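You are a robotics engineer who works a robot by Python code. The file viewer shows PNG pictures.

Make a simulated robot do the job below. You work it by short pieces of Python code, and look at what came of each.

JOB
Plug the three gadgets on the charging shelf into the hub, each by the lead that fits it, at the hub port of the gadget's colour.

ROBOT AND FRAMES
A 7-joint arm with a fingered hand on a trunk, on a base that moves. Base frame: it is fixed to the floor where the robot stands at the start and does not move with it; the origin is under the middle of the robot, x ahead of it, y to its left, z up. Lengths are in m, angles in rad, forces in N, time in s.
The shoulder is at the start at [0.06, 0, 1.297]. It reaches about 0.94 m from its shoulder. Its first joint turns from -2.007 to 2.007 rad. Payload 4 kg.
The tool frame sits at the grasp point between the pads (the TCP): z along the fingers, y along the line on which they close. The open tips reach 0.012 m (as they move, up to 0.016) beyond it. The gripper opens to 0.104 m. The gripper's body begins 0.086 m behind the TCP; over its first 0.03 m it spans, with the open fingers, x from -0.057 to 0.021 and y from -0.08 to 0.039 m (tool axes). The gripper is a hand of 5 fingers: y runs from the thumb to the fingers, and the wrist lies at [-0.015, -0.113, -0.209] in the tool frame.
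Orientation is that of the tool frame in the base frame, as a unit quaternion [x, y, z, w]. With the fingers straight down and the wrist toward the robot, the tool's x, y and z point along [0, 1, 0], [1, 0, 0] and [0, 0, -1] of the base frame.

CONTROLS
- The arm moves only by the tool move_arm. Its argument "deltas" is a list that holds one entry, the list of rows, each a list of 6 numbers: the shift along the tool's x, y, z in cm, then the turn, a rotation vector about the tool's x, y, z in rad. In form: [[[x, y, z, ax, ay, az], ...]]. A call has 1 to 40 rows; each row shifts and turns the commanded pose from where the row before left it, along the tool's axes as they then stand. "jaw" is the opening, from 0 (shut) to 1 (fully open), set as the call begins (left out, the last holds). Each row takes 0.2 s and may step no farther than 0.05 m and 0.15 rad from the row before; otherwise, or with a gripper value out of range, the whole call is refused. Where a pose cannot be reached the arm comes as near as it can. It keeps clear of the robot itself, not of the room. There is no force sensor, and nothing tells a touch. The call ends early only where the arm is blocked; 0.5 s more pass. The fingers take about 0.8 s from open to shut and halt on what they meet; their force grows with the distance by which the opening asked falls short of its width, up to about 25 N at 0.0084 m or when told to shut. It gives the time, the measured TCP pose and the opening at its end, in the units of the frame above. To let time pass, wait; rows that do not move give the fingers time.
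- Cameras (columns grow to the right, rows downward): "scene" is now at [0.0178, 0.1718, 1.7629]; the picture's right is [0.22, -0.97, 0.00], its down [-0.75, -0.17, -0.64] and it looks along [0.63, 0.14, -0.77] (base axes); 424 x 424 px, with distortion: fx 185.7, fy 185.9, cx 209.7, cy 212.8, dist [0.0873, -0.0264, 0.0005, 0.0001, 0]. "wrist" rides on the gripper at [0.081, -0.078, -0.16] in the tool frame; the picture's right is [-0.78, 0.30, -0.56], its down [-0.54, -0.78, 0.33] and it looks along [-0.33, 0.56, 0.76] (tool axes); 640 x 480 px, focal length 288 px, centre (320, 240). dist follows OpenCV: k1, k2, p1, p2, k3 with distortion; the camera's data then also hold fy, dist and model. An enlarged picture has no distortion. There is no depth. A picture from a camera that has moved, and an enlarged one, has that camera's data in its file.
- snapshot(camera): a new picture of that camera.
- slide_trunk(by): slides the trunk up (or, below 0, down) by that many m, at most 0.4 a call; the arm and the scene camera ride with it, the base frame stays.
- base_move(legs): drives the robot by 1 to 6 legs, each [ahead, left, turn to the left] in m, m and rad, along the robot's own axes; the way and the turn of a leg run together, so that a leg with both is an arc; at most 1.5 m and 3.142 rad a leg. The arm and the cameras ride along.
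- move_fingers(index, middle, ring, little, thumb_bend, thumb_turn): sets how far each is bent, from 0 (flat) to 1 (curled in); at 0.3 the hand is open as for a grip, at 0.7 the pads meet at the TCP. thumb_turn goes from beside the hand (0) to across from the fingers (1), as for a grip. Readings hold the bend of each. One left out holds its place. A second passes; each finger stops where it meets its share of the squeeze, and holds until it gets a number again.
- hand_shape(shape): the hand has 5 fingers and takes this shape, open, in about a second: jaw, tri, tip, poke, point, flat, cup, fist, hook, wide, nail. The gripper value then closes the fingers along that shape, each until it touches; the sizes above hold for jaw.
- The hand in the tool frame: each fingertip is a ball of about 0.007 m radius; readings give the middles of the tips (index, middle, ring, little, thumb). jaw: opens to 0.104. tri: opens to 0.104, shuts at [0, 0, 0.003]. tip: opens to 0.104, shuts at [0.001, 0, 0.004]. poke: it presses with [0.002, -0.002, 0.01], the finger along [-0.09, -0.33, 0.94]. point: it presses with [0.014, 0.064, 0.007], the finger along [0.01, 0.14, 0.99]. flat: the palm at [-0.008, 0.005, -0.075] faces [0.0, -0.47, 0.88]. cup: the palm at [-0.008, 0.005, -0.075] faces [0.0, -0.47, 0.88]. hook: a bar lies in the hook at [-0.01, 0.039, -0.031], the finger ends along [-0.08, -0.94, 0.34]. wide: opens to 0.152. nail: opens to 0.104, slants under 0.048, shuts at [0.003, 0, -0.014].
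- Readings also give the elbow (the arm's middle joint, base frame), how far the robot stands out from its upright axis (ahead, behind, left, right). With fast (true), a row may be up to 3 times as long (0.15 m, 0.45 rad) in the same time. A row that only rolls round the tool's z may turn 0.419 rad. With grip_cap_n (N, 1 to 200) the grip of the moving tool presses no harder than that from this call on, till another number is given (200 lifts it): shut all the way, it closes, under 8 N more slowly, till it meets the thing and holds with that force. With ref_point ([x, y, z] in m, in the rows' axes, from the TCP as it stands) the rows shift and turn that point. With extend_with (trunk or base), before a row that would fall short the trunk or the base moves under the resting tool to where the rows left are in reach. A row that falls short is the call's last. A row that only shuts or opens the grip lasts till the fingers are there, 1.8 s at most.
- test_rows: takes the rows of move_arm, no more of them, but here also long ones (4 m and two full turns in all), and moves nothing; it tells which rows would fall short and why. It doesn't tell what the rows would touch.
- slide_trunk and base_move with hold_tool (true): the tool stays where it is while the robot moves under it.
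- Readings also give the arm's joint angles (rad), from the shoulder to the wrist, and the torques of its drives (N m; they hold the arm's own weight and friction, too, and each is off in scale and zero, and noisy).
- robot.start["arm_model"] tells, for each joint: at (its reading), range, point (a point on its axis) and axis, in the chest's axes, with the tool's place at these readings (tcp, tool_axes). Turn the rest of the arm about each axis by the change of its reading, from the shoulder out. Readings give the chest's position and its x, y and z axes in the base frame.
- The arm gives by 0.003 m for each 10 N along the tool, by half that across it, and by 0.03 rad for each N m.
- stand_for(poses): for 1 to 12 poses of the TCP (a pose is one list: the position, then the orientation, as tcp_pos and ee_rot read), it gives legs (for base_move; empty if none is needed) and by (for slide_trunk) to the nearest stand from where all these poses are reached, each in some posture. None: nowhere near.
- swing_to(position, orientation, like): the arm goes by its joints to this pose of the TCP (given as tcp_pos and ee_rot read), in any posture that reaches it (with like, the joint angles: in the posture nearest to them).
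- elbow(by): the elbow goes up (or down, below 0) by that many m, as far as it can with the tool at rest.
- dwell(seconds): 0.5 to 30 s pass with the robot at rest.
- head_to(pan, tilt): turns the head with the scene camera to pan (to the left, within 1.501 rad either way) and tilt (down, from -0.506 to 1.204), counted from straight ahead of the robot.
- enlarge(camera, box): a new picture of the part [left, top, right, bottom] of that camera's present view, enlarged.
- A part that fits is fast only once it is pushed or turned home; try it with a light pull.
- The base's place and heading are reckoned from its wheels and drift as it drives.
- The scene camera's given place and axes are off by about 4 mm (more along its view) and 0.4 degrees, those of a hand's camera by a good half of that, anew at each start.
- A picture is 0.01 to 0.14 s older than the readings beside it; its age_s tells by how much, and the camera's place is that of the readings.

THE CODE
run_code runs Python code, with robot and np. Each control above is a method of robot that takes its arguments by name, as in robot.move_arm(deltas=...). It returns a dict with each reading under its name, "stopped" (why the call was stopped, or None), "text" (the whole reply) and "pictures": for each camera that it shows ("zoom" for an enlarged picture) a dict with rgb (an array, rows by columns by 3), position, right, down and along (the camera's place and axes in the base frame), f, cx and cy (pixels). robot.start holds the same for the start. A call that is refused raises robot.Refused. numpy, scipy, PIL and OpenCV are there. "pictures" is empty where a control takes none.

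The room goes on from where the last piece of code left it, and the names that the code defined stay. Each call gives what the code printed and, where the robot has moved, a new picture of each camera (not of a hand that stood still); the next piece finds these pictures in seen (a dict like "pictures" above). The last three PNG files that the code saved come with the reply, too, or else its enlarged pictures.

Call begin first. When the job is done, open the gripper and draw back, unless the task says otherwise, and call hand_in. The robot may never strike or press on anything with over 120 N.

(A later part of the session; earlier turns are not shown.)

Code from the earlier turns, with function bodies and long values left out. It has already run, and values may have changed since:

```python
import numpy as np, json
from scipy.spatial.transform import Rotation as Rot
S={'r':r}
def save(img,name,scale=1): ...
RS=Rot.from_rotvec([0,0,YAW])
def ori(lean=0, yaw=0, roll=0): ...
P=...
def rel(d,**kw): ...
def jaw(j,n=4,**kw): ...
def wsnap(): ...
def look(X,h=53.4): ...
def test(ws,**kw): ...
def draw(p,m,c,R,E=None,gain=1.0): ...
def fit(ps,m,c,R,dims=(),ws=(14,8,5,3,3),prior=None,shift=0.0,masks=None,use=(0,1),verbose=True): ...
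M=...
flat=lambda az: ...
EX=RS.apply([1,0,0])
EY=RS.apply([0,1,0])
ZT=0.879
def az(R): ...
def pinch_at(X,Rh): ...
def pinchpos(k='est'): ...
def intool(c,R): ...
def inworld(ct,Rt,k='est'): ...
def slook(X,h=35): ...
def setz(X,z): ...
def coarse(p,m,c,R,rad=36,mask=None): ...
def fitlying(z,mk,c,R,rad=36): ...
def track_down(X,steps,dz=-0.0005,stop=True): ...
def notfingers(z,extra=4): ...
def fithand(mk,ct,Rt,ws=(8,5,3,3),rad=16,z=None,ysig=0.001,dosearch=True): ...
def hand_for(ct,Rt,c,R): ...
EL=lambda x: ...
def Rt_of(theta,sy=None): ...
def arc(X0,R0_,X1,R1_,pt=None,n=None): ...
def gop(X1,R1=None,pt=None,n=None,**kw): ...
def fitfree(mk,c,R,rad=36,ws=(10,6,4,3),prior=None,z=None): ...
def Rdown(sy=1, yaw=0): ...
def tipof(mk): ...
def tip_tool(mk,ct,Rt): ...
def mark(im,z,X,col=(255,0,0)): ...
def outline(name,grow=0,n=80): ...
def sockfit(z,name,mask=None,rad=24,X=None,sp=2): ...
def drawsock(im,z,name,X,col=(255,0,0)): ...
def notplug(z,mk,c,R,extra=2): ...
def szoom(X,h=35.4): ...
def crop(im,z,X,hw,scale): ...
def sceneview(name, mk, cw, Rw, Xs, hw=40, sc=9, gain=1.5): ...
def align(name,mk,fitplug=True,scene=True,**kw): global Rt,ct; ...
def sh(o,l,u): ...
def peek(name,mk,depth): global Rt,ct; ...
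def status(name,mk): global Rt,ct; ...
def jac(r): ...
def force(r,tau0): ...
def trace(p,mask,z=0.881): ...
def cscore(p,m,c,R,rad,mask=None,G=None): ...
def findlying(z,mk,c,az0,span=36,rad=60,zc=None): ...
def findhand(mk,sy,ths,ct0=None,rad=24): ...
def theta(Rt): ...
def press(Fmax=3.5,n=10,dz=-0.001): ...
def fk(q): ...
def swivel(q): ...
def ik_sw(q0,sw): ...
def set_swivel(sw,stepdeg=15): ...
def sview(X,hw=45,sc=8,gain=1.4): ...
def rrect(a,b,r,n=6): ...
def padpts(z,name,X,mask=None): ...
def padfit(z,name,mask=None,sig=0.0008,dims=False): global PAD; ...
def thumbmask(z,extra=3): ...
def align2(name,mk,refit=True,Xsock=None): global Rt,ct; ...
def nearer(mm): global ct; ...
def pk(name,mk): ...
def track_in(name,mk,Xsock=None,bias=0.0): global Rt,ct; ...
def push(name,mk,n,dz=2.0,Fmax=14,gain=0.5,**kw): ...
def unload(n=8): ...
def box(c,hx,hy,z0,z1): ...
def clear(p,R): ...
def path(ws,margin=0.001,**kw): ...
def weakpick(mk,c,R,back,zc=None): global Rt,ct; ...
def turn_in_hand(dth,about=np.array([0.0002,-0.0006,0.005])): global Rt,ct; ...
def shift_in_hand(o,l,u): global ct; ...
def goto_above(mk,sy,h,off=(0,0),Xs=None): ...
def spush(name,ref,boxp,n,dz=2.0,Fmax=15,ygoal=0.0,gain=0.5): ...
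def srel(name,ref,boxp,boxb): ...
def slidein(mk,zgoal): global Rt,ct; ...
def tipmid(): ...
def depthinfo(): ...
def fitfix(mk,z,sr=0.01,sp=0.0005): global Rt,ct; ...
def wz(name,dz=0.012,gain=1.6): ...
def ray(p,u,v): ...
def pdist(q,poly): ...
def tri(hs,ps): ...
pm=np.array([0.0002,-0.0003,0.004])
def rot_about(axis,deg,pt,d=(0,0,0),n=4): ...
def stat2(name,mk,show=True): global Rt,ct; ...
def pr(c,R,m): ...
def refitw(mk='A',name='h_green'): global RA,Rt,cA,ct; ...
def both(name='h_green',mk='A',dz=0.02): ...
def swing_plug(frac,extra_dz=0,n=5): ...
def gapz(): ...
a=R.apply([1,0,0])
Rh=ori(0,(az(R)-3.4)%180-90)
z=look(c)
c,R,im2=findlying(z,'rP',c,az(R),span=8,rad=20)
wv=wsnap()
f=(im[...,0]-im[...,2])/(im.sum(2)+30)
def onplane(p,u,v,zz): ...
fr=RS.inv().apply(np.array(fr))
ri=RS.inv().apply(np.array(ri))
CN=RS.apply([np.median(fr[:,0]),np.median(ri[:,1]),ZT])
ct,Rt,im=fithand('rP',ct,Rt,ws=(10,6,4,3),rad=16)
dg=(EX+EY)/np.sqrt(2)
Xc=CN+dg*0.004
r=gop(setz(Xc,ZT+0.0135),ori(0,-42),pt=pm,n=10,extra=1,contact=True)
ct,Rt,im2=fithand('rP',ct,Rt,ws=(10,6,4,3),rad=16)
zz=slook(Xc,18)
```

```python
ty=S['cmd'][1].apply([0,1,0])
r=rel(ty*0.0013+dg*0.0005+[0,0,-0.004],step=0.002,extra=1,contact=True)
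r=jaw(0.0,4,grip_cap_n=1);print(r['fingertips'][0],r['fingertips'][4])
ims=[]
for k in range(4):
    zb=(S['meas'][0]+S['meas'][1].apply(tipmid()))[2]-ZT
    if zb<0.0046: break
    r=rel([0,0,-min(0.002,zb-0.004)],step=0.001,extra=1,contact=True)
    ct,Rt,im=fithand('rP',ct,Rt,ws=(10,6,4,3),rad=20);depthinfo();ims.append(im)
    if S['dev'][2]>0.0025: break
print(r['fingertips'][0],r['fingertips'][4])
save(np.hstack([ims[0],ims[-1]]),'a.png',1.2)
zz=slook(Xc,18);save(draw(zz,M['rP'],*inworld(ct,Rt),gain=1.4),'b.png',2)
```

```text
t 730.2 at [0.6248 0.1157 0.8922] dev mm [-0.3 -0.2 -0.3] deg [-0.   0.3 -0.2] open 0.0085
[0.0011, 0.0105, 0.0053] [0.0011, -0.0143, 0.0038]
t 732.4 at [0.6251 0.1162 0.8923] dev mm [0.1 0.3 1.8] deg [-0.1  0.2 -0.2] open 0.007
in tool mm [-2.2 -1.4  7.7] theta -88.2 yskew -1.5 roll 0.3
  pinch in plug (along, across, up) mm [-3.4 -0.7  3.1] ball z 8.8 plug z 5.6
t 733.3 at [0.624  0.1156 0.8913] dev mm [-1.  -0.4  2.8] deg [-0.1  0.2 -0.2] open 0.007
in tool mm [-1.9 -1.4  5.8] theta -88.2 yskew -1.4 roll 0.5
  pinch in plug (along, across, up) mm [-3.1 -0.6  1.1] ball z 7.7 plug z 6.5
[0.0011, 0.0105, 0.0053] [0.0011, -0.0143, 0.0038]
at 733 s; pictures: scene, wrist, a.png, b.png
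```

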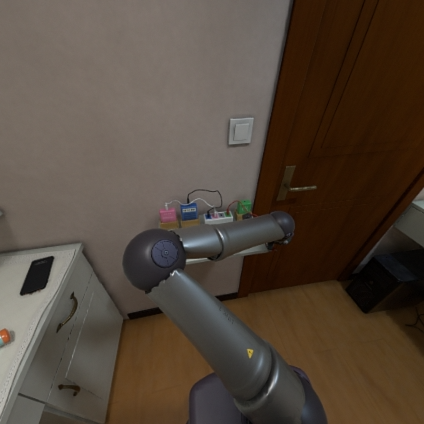

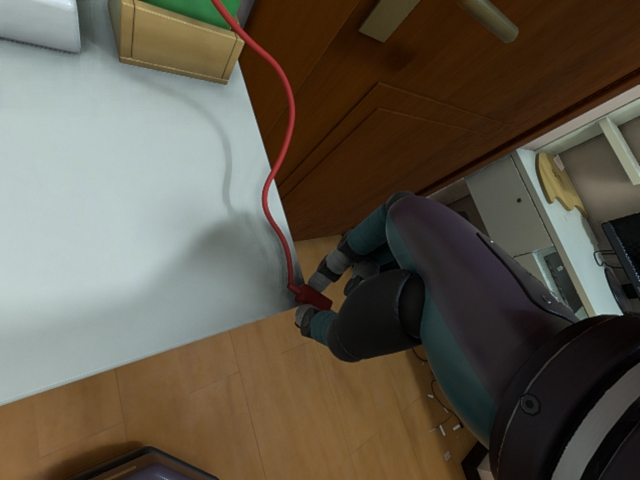

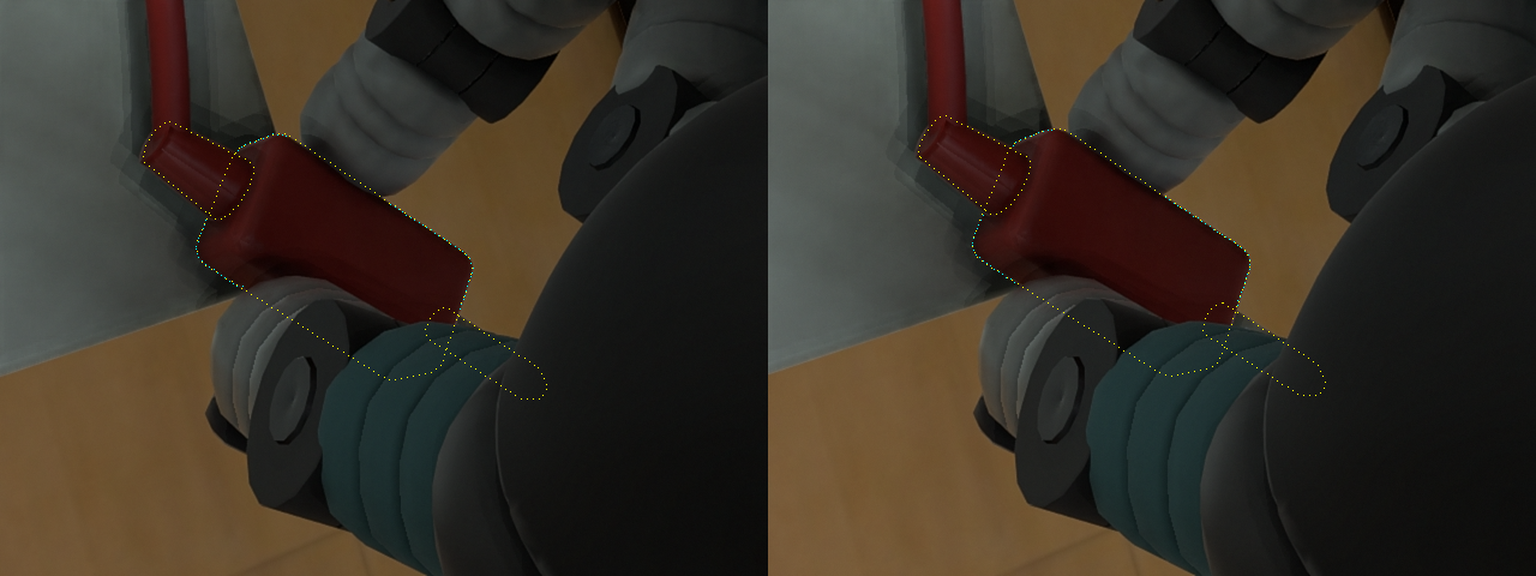

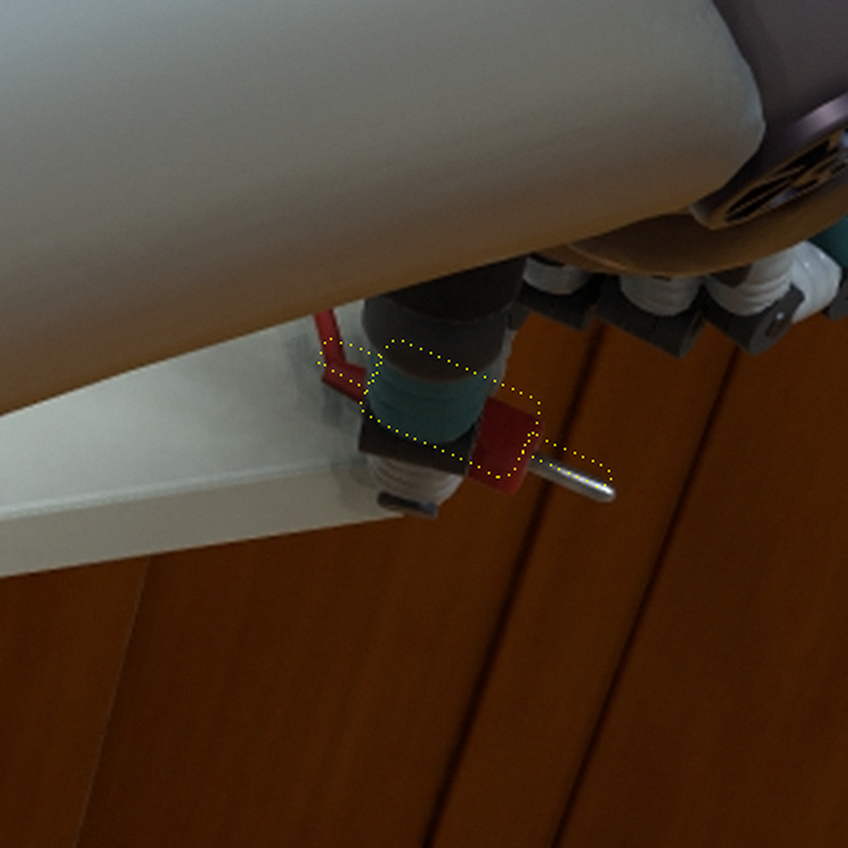

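```python
tau1=np.array(S['r']['joint torques'])
ims=[]
for k in range(3):
    r=jaw(0.0,3,grip_cap_n=1)
    r=rel([0,0,-0.0012],step=0.001,extra=2,contact=True)
    ct,Rt,im=fithand('rP',ct,Rt,ws=(10,6,4,3),rad=20);depthinfo();ims.append(im);print(force(r,tau1).round(1),r['fingertips'][0],r['fingertips'][4])
    zb=(S['meas'][0]+S['meas'][1].apply(tipmid()))[2]-ZT
    if S['dev'][2]>0.004 or zb<0.005: break
save(np.hstack([ims[0],ims[-1]]),'a.png',1.2)
zz=slook(Xc,18);save(draw(zz,M['rP'],*inworld(ct,Rt),gain=1.4),'b.png',2)
```

```text
t 734.9 at [0.6236 0.1157 0.8886] dev mm [-1.4 -0.3  1.3] deg [-0.1  0.2 -0.2] open 0.0093
in tool mm [-2.5 -1.1  4.8] theta -88.6 yskew 0.3 roll 0.1
  pinch in plug (along, across, up) mm [-3.4 -1.3  0.8] ball z 5.7 plug z 4.8
[ 0.6 -0.7 -2.3] [0.0011, 0.0105, 0.0053] [0.0007, -0.0154, 0.0025]
t 736.5 at [0.6234 0.1152 0.8873] dev mm [-1.6 -0.7  1.2] deg [-0.1  0.2 -0.2] open 0.0093
in tool mm [-2.6 -1.5  3.4] theta -89.2 yskew 0.5 roll 1.3
  pinch in plug (along, across, up) mm [-3.5 -0.9 -0.6] ball z 4.4 plug z 4.9
[ 0.5 -1.4 -1.7] [0.0011, 0.0105, 0.0053] [0.0007, -0.0154, 0.0025]
at 737 s; pictures: scene, wrist, a.png, b.png
```

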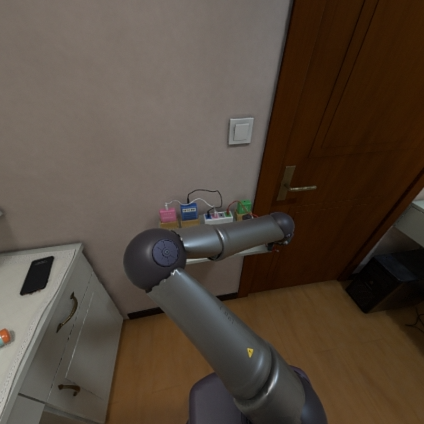

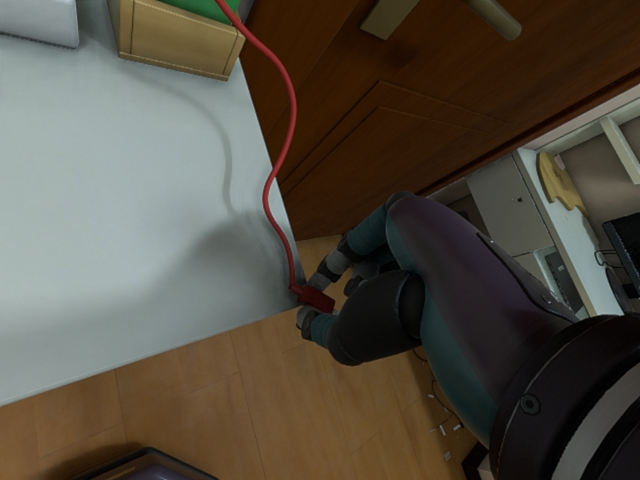

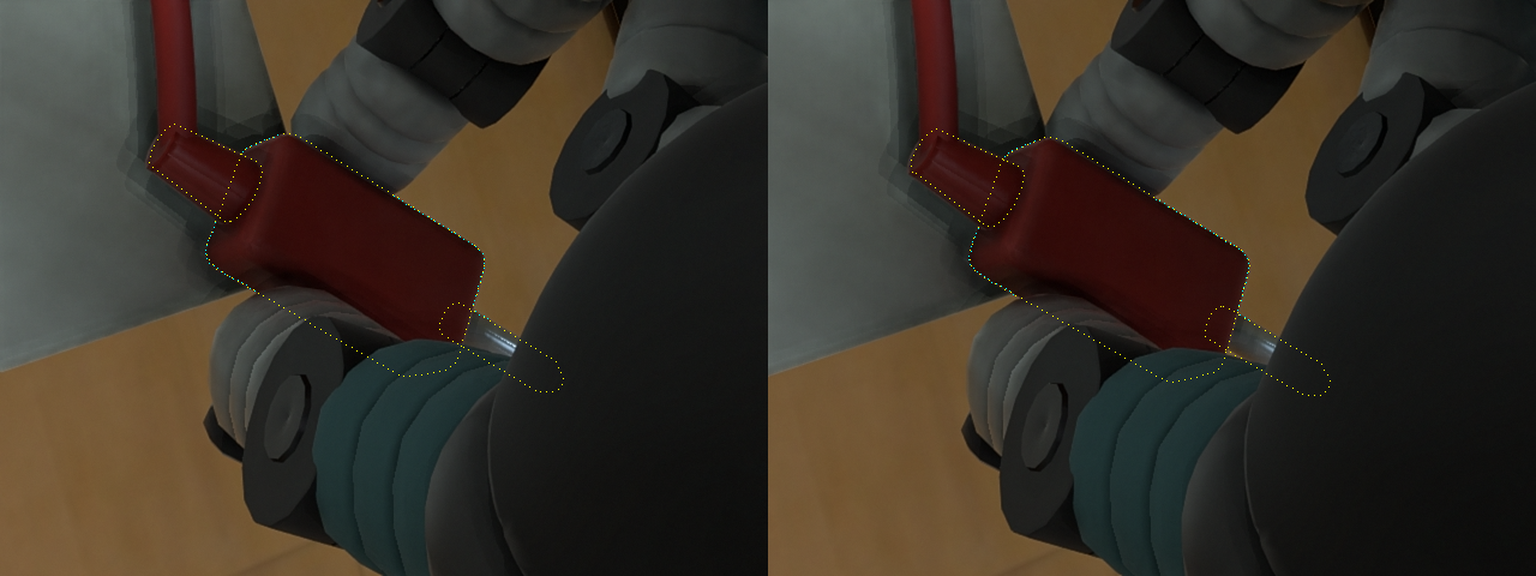

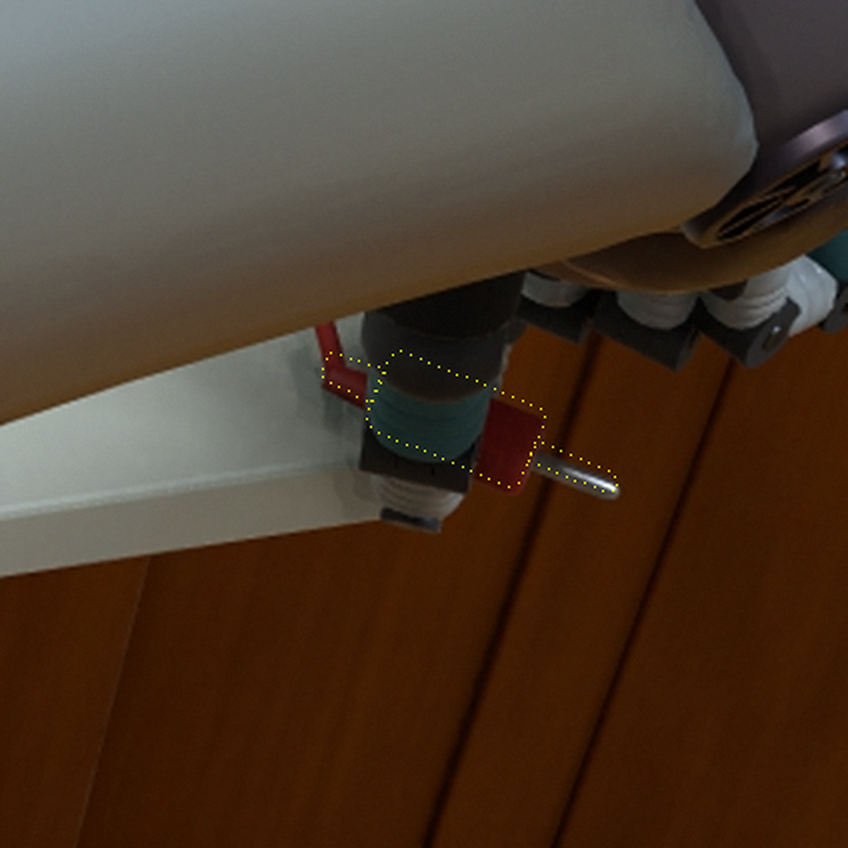

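```python
pm2=tipmid();Xb=S['cmd'][0]+S['cmd'][1].apply(pm2)+[0,0,0.0003]
ims=[]
for L in (-20,-38):
    cw,Rw=inworld(ct,Rt)
    r=gop(Xb,ori(L,-42),pt=pm2,n=8,extra=1,contact=True)
    ct,Rt=intool(cw,Rw)
    ct,Rt,im=fithand('rP',ct,Rt,ws=(14,10,6,4,3),rad=20);depthinfo();ims.append(im);print(r['joint angles'])
save(np.hstack(ims),'a.png',1.2)
zz=slook(Xc,18);save(draw(zz,M['rP'],*inworld(ct,Rt),gain=1.4),'b.png',2)
```

```text
t 738.6 at [0.6248 0.1181 0.8875] dev mm [-1.1  1.   1. ] deg [ 0.2  0.1 -0.2] open 0.0082
in tool mm [-2.2 -1.6  2.9] theta -70.9 yskew -1.4 roll 1.0
  pinch in plug (along, across, up) mm [-2.3 -0.8 -1.9] ball z 4.6 plug z 6.5
[-0.951, 1.152, -1.674, 1.96, -2.072, -0.785, 2.714]
t 740.6 at [0.6267 0.1193 0.886 ] dev mm [ 0.1  1.3 -0.1] deg [-0.  -0.  -0.2] open 0.0069
in tool mm [-2.  -1.5  3.9] theta -51.8 yskew -2.6 roll 2.5
  pinch in plug (along, across, up) mm [-2.  -1.  -1.7] ball z 3.6 plug z 5.2
[-0.974, 1.428, -1.724, 1.868, -2.199, -0.885, 2.815]
at 741 s; pictures: scene, wrist, a.png, b.png
```

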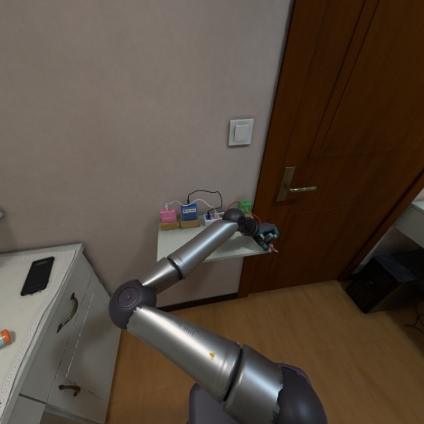

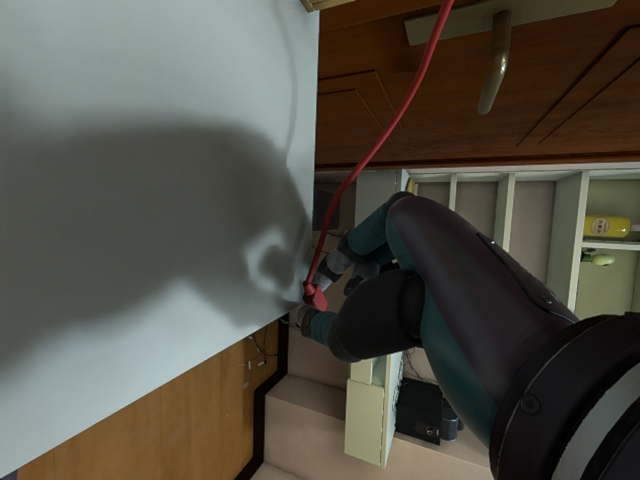

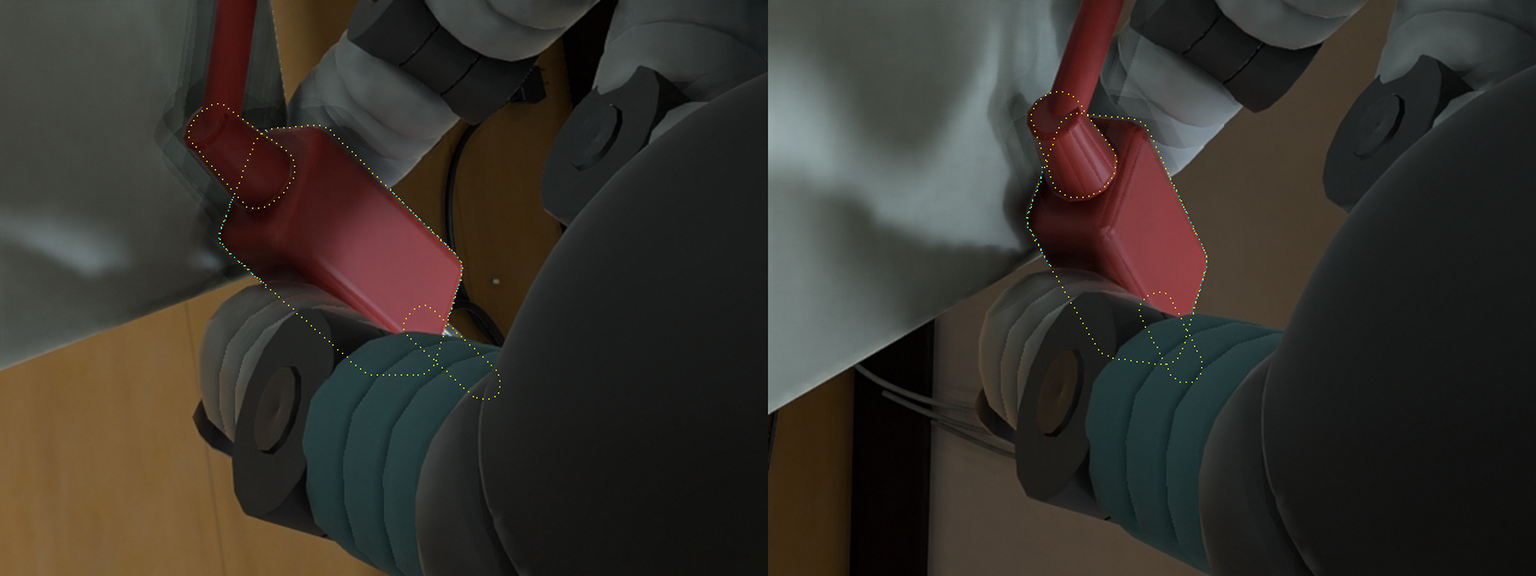

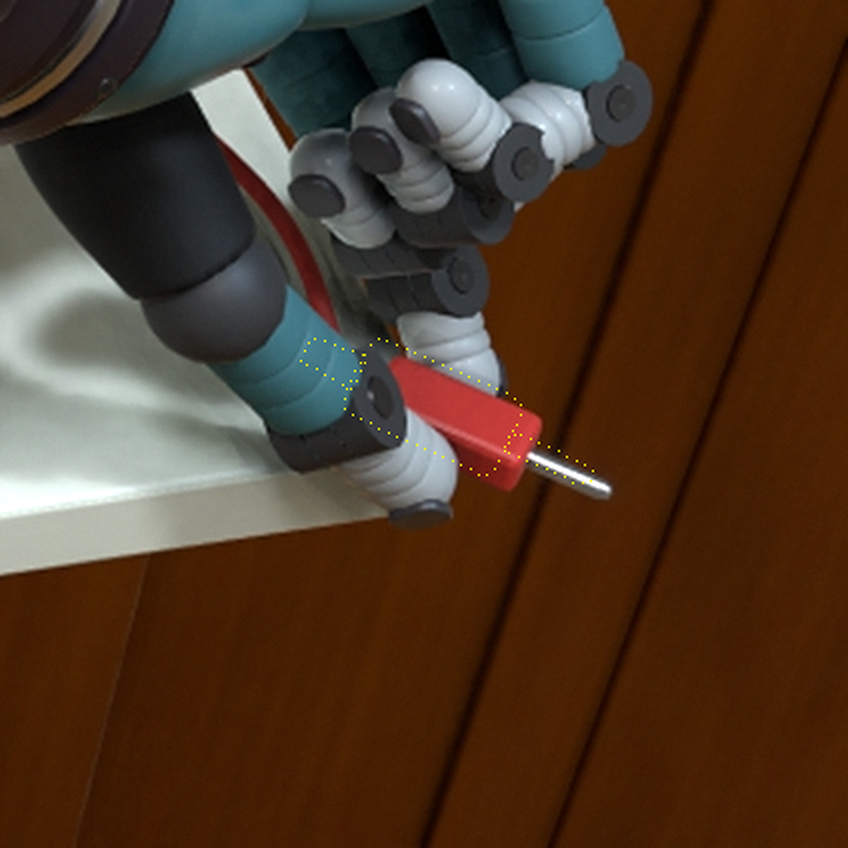

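```python
r=jaw(0.0,4,grip_cap_n=4)
r=rel([0,0,0.004],step=0.002,extra=1,contact=True)
r=jaw(0.0,5,grip_cap_n=22);print(r['fingertips'][0],r['fingertips'][4])
r=rel([0.004,0.004,0.02],step=0.005,extra=2,contact=True)
ct=ct+Rt.apply([0.002,0,0])
ct,Rt,im=fithand('rP',ct,Rt,ws=(10,6,4,3),rad=16);depthinfo()
c,R=inworld(ct,Rt);zw=look(c);zs_=slook(c,18)
m,c2,R2,ims=fit([zw,zs_],M['rP'],c,R,ws=(14,10,6,4,3),masks=[notfingers(zw),None],shift=0.0007)
ct2,Rt2=intool(c2,R2);print(ct2*1000,theta(Rt2),np.degrees(np.arcsin(Rt2.apply([1,0,0])[1])))
save(np.clip(ims[0]*1.4,0,255).astype(np.uint8),'a.png',1.5);save(np.clip(ims[1]*1.3,0,255).astype(np.uint8),'b.png',2)
```

```text
t 742.5 at [0.6272 0.1194 0.8903] dev mm [0.5 1.4 0.2] deg [-0.1 -0.1 -0.1] open 0.0092
[0.0018, 0.0103, 0.0035] [0.0005, -0.0119, 0.0018]
t 745.8 at [0.6301 0.1234 0.9106] dev mm [-0.6  1.4  0.4] deg [-0.1 -0.  -0.1] open 0.0067
in tool mm [-2.6 -0.3  4.7] theta -53.5 yskew -0.8 roll 5.1
  pinch in plug (along, across, up) mm [-3.7 -0.5 -0.6] ball z 28.9 plug z 29.5
fit c [0.6261 0.1188 0.9076] axis [-0.6379 -0.7696  0.0287] wdir [ 0.7664 -0.638  -0.0751] {} rms 0.3 n 116
[-2.9407 -0.2286  6.112 ] -53.633831089506344 -0.9194864668491365
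at 746 s; pictures: scene, wrist, a.png, b.png
```

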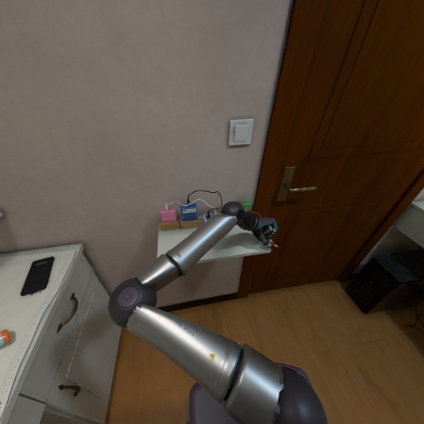

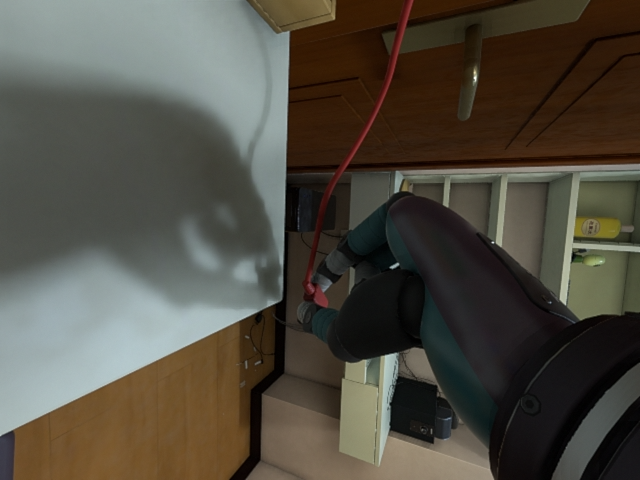

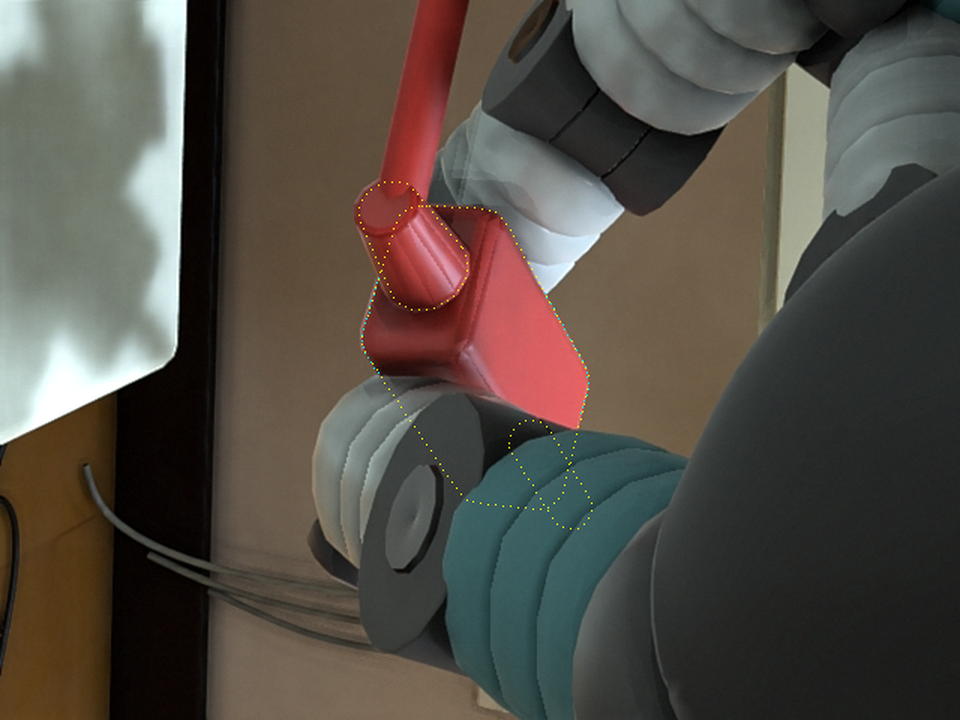

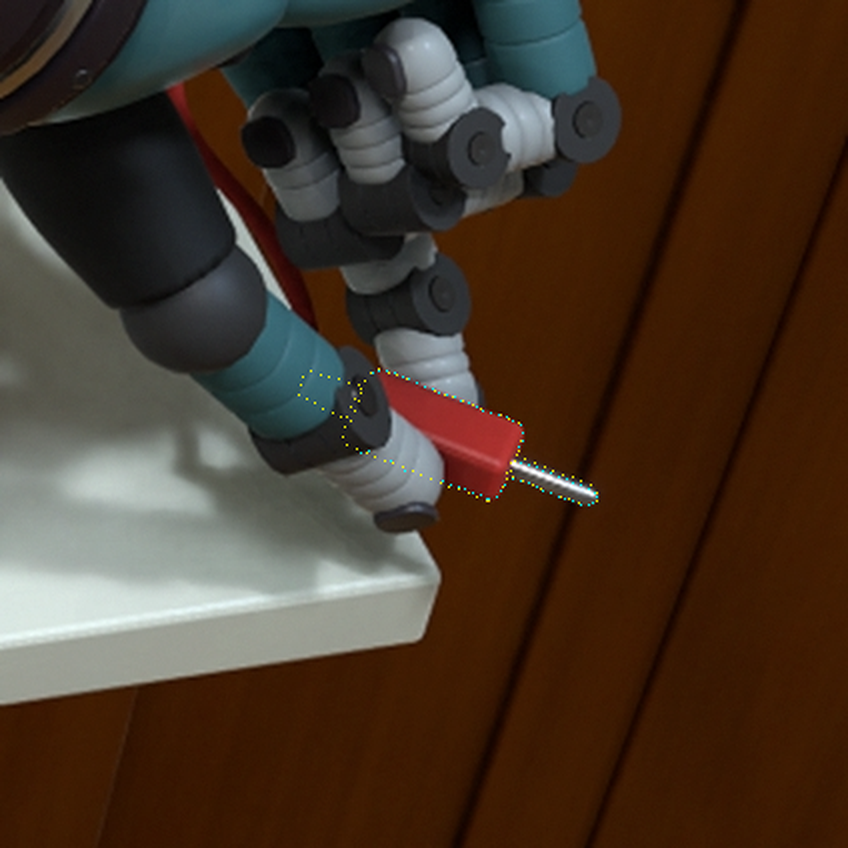

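```python
ct,Rt=ct2,Rt2;S['sy']=-1
tt=tip_tool('rP',ct,Rt);Rh=Rdown(-1,-38)*Rt.inv();print(Rh.as_matrix().round(2))
Xs0=P['s_green']
cp,cR=S['cmd']
X1=np.array([0.65,0.14,0.97]);X2=np.array([0.72,0.16,1.0])
print(clear(Xs0-[0,0,0.014]-Rh.apply(tt),Rh))
w=arc(cp+cR.apply(tt),cR,X1,ori(0,-42),tt,4)+arc(X1,ori(0,-42),X2,Rh,tt,4)
test(w+[(Xs0+[0,0,0.02]-Rh.apply(tt),Rh),(Xs0-[0,0,0.02]-Rh.apply(tt),Rh)])
r=gop(X1,ori(0,-42),pt=tt,n=10)
r=gop(X2,Rh,pt=tt,n=12,extra=1);print(r['joint angles'],r['elbow'],swivel(r['joint angles']))
zz=slook(np.array([0.77,0.2,0.98]),45);save(np.clip(zz['rgb']*1.3,0,255).astype(np.uint8),'b.png',2)
```

```text
[[ 0.36  0.78  0.51]
 [ 0.47 -0.63  0.62]
 [ 0.81  0.02 -0.59]]
(np.float64(0.01869401216335815), 'green', np.int64(20))
every row is in reach
fingertips at the last pose, as now bent (base frame): [[0.825, 0.173, 0.985], [0.78, 0.137, 1.015], [0.768, 0.127, 1.005], [0.761, 0.118, 0.998], [0.806, 0.185, 0.985]]
t 748.2 at [0.6652 0.1594 0.9921] dev mm [-0.7  0.5  0. ] deg [-0.2  0.3 -0.1] open 0.0067
t 751.4 at [0.7184 0.158  1.0327] dev mm [ 0.3  0.6 -0.3] deg [-0.2 -0.1  0.1] open 0.0061
[-0.62, 0.571, -1.461, 1.927, -1.33, -1.082, 2.538] [0.3572, 0.3765, 1.2647] 36.47277076860698
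at 751 s; pictures: scene, wrist, b.png
```

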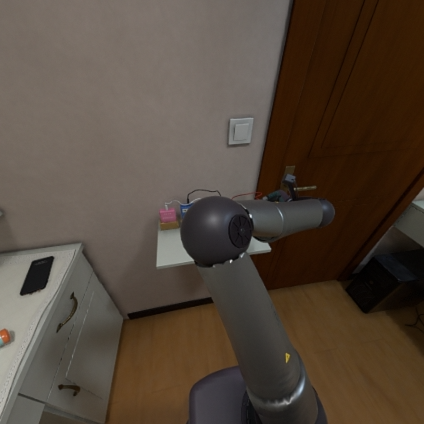

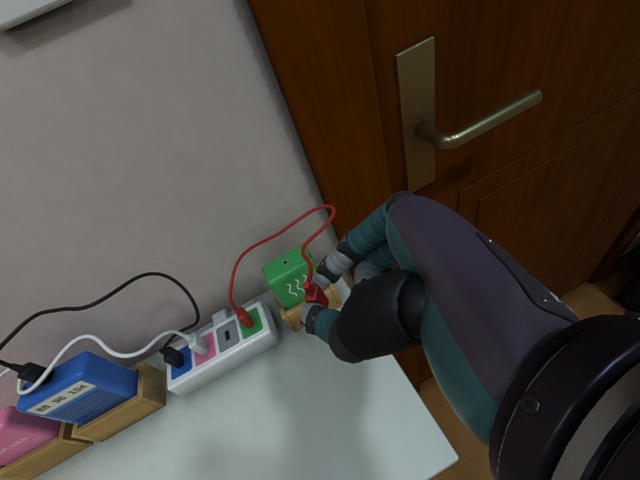

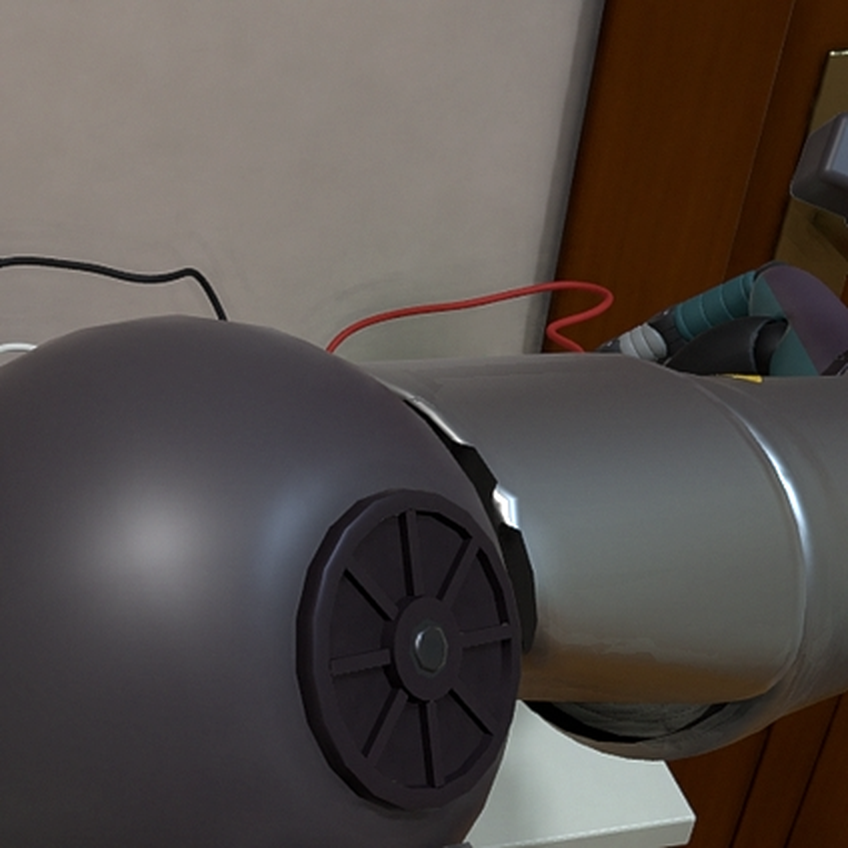

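```python
q0=np.array(S['r']['joint angles'])
for seq in ([20,5,-10,-25,-40],[50,65,80,95]):
    q=q0
    for sw in seq:
        q=ik_sw(q,sw);_,_,pt=fk(q);print(sw,q.round(2),(pt[3]+np.array(S['r']['chest position'])).round(3))
```

```text
20 [-0.49  0.34 -1.18  1.93 -1.47 -0.85  2.49] [0.304 0.323 1.302]
5 [ 0.09  0.18 -0.47  1.93 -1.61 -0.63  2.48] [0.262 0.262 1.316]
-10 [ 1.22  0.22  0.8   1.93 -1.81 -0.42  2.54] [0.226 0.196 1.313]
-25 [ 1.57  0.41  1.28  1.93 -2.24 -0.23  2.84] [0.2   0.129 1.293]
-40 [ 1.65  0.62  1.5   1.93 -3.51 -0.16  3.97] [0.184 0.065 1.257]
50 [-0.63  0.76 -1.61  1.93 -1.22 -1.27  2.6 ] [0.396 0.411 1.225]
65 [-0.6   0.98 -1.74  1.93 -1.09 -1.46  2.69] [0.439 0.433 1.168]
80 [-0.55  1.19 -1.86  1.93 -0.94 -1.65  2.8 ] [0.477 0.437 1.103]
95 [-0.47  1.39 -1.99  1.93 -0.77 -1.81  2.94] [0.507 0.424 1.035]
at 751 s; pictures: none, as the robot has not moved
```

```python
set_swivel(-20,7)
zz=slook(np.array([0.77,0.2,0.98]),45);save(np.clip(zz['rgb']*1.3,0,255).astype(np.uint8),'b.png',2)
```

```text
swivel 36 -> 28 [-0.567, 0.449, -1.326, 1.925, -1.4, -0.96, 2.506] None
swivel 28 -> 22 [-0.503, 0.368, -1.208, 1.927, -1.449, -0.876, 2.489] None
swivel 22 -> 14 [-0.349, 0.269, -0.986, 1.927, -1.52, -0.768, 2.48] None
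swivel 14 -> 7 [-0.035, 0.195, -0.609, 1.923, -1.599, -0.665, 2.487] None
swivel 7 -> 1 [0.45, 0.164, -0.068, 1.927, -1.653, -0.574, 2.482] None
swivel 1 -> -6 [0.953, 0.183, 0.489, 1.927, -1.738, -0.487, 2.508] None
swivel -6 -> -11 [1.239, 0.229, 0.82, 1.927, -1.819, -0.415, 2.539] None
swivel -11 -> -14 [1.36, 0.265, 0.969, 1.925, -1.887, -0.372, 2.578] None
swivel -14 -> -16 [1.422, 0.293, 1.052, 1.927, -1.936, -0.34, 2.606] None
[-0.0006 -0.0009 -0.    ]
at 763 s; pictures: scene, wrist, b.png
```

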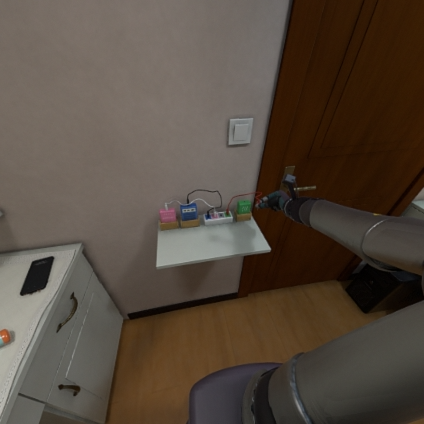

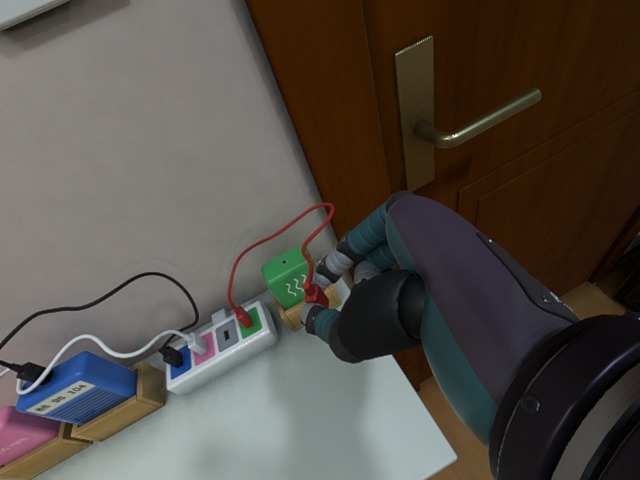

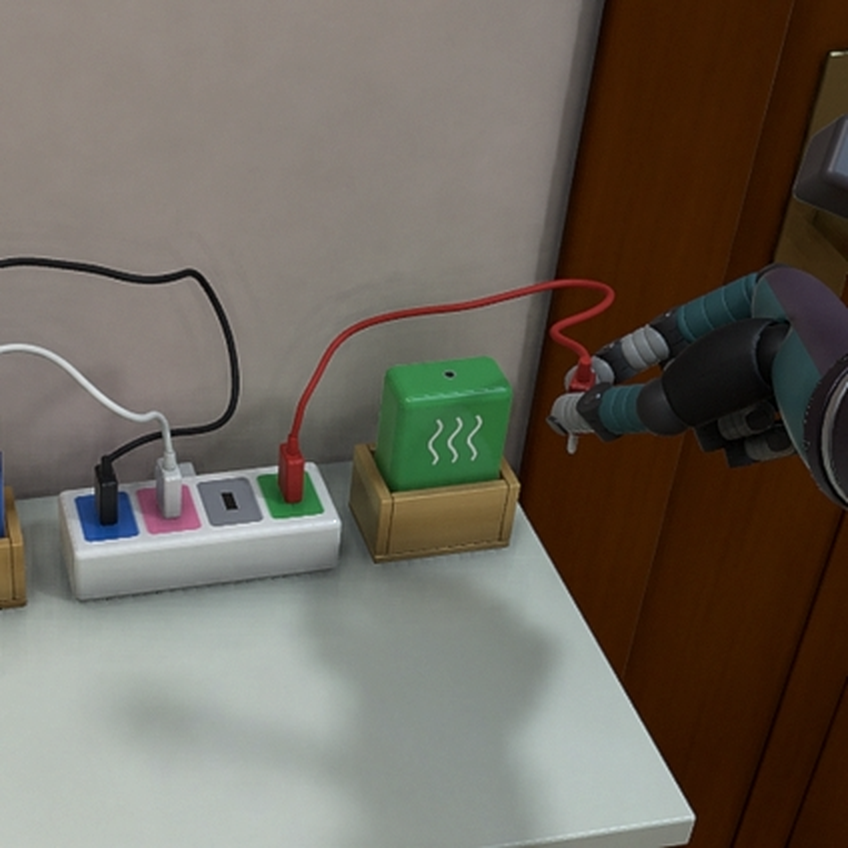

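```python
r=gop(Xs0+sh(-45,-8,14),Rh,pt=tt,n=8)
r=gop(Xs0+sh(-22,-4,6),Rh,pt=tt,n=5,extra=2);print(r['joint angles'])
ctp,Rtp=ct.copy(),Rt
d=align('s_green','rP',fitplug=False)
```

```text
t 764.8 at [0.7708 0.1642 1.0184] dev mm [-0.2 -0.5 -1.7] deg [-0.1  0.1  0.2] open 0.0059
t 766.4 at [0.7934 0.1702 1.0117] dev mm [-0.4  0.1 -0.4] deg [-0.1  0.1  0. ] open 0.0059
[1.051, 0.478, 0.843, 1.749, -2.051, -0.187, 2.697]
tip-socket mm (out,left,up) [-19.16  -2.73   8.67] tilt deg [-0. -0.] yaw -38.0 sock-map [-3.  -1.4 -2.9] score -1.00
at 766 s; pictures: scene, wrist, a.png, b.png
```

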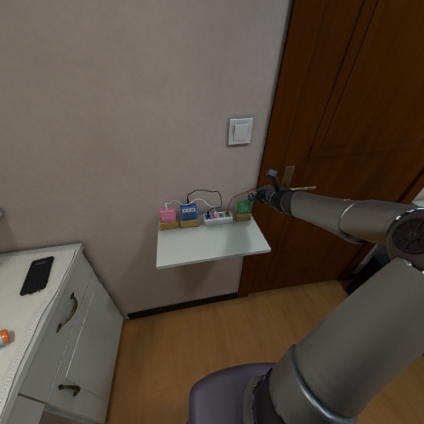

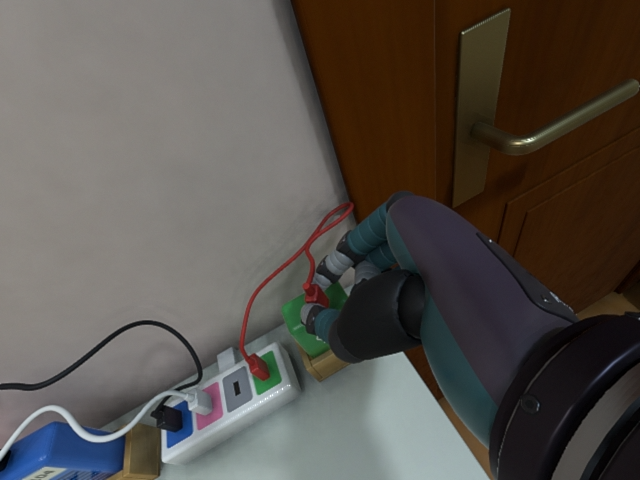

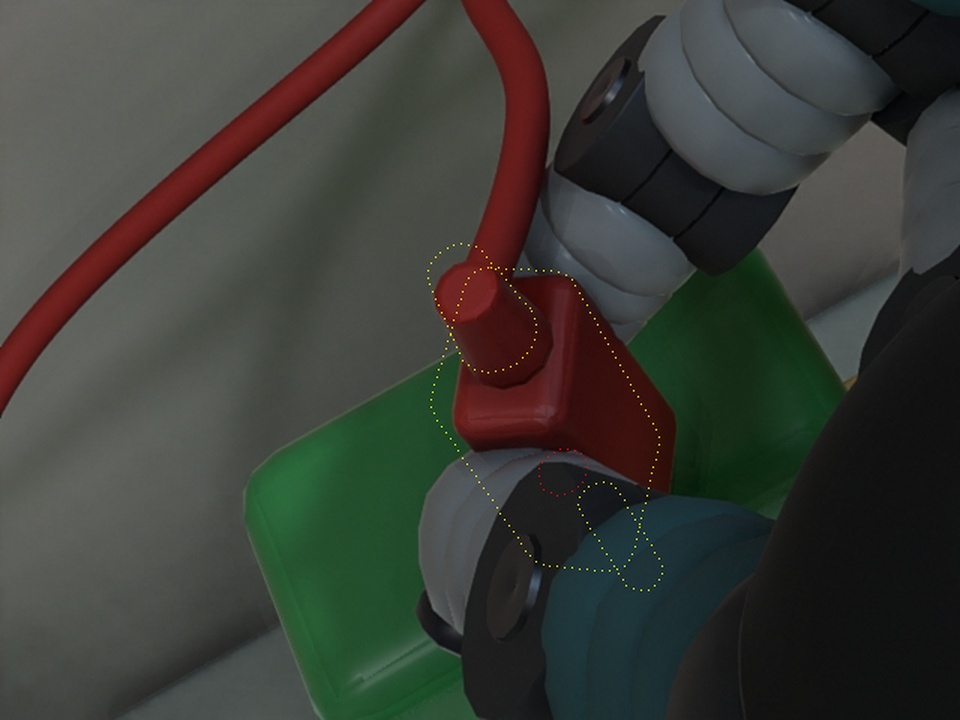

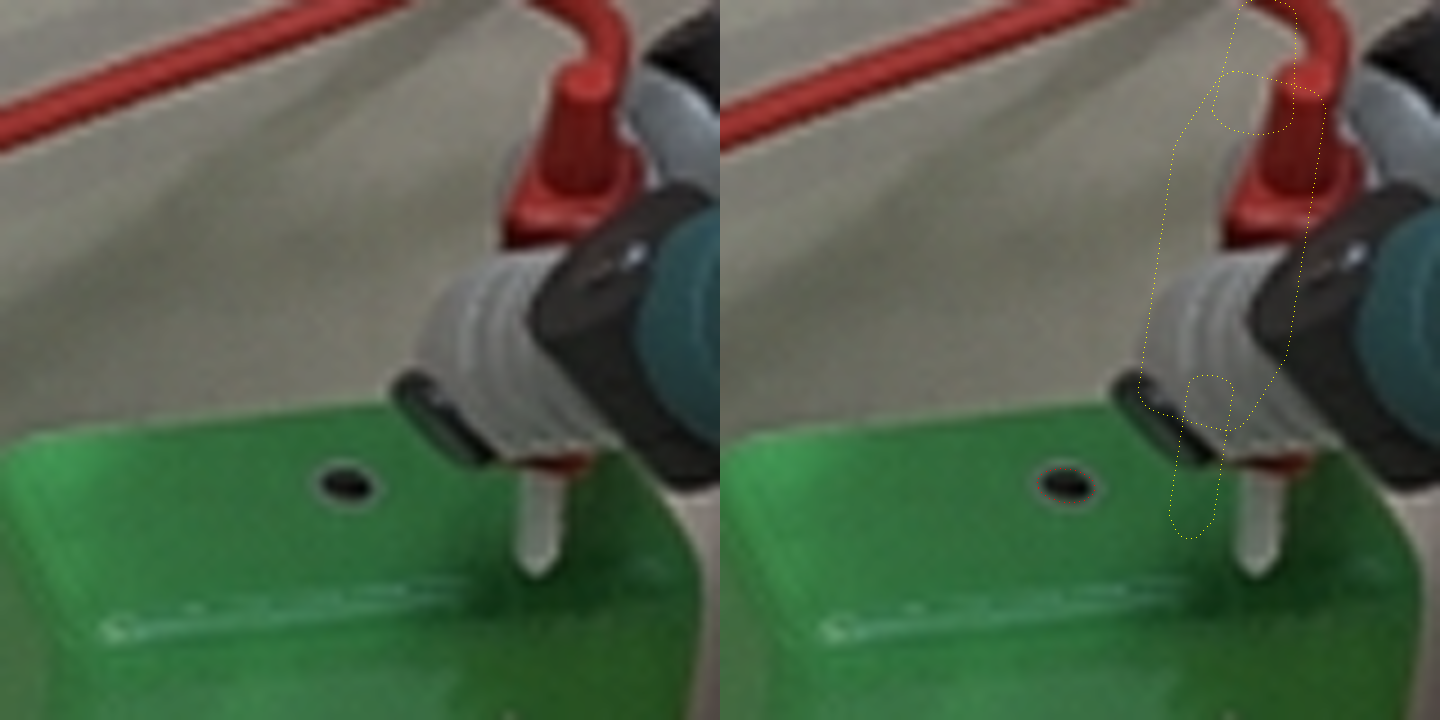

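```python
r=gop(Xs0+sh(-18,-27,8),Rh,pt=tt,n=5,extra=2)
S['sshift']=np.array([0.0008,-0.0002,0.001])
Rt=Rt*Rot.from_rotvec([np.radians(0),0,0])
best=[]
c0,R0=inworld(ct,Rt);z=look(c0+[0,0.008,-0.005]);ims=[]
for ro in (-15,0,15):
    ct_,Rt_,im=fithand('rP',ct,Rt*Rot.from_rotvec([np.radians(ro),0,0]),ws=(14,10,6,4,3),rad=25,z=z);ims.append(im);best.append((ct_,Rt_))
save(np.clip(np.hstack(ims)*1.5,0,255).astype(np.uint8),'c.png',1.0)
```

```text
t 767.8 at [0.7983 0.1469 1.0134] dev mm [-0.8 -0.4 -0.7] deg [-0.1  0.   0.1] open 0.0059
in tool mm [-3.5 -0.2  4.1] theta -53.8 yskew 4.2 roll 10.3
in tool mm [-3.6 -0.2  4.2] theta -53.5 yskew 4.3 roll 9.6
in tool mm [-3.5 -0.2  4. ] theta -53.7 yskew 4.2 roll 10.2
at 768 s; pictures: scene, wrist, c.png
```

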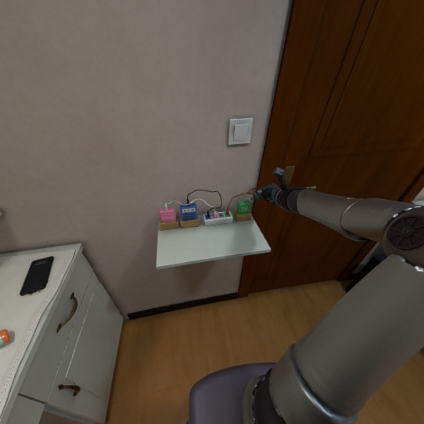

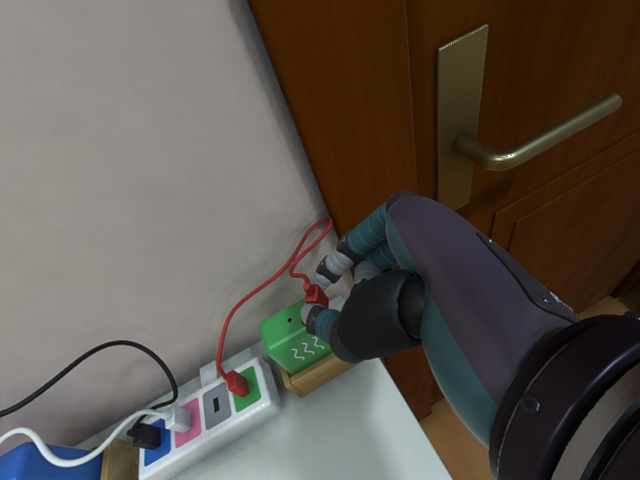

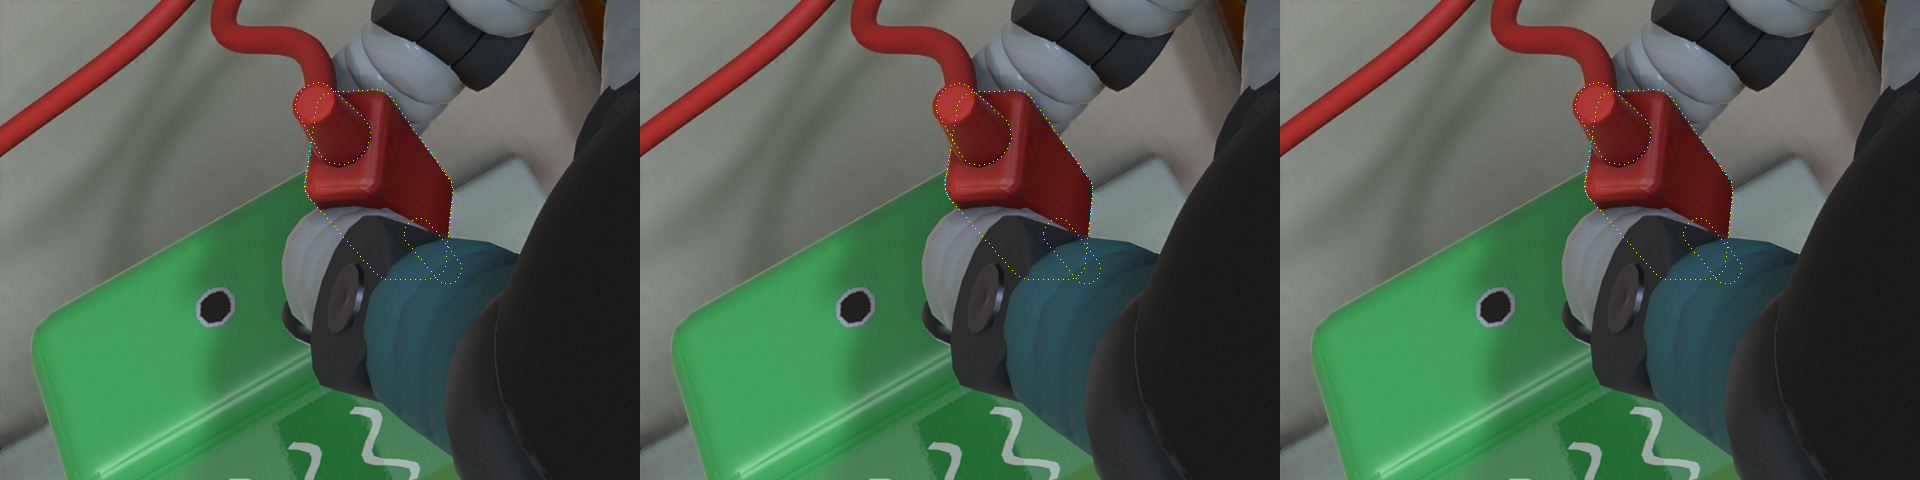

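```python
ct,Rt=best[1]
z=look(Xs0);Xs,sco=sockfit(z,'s_green',notfingers(z));print((Xs-Xs0)*1000,sco)
im=draw(z,M['rP'],*inworld(ct,Rt),gain=1.4);drawsock(im,z,'s_green',Xs);save(im,'a.png',1.5)
S['Xs']=Xs;cw,Rw=inworld(ct,Rt);print(RS.inv().apply(cw+Rw.apply(tipof('rP'))-Xs)*1000,np.degrees(RS.inv().apply(Rw.apply([1,0,0]))[:2]))
v=sceneview('s_green','rP',cw,Rw,Xs,hw=60,sc=6);save(v,'b.png');print(S['sshift'],S['r']['fingertips'][0],S['r']['fingertips'][4])
```

```text
[0.5556 0.1865 0.5392] 0.3764241
[-18.3847 -30.4459   7.8406] [ 3.9402 -3.4381]
[0.0015 0.0011 0.0017] [0.0009, 0.0092, 0.0038] [-0.0021, -0.0108, 0.0019]
at 768 s; pictures: a.png, b.png
```

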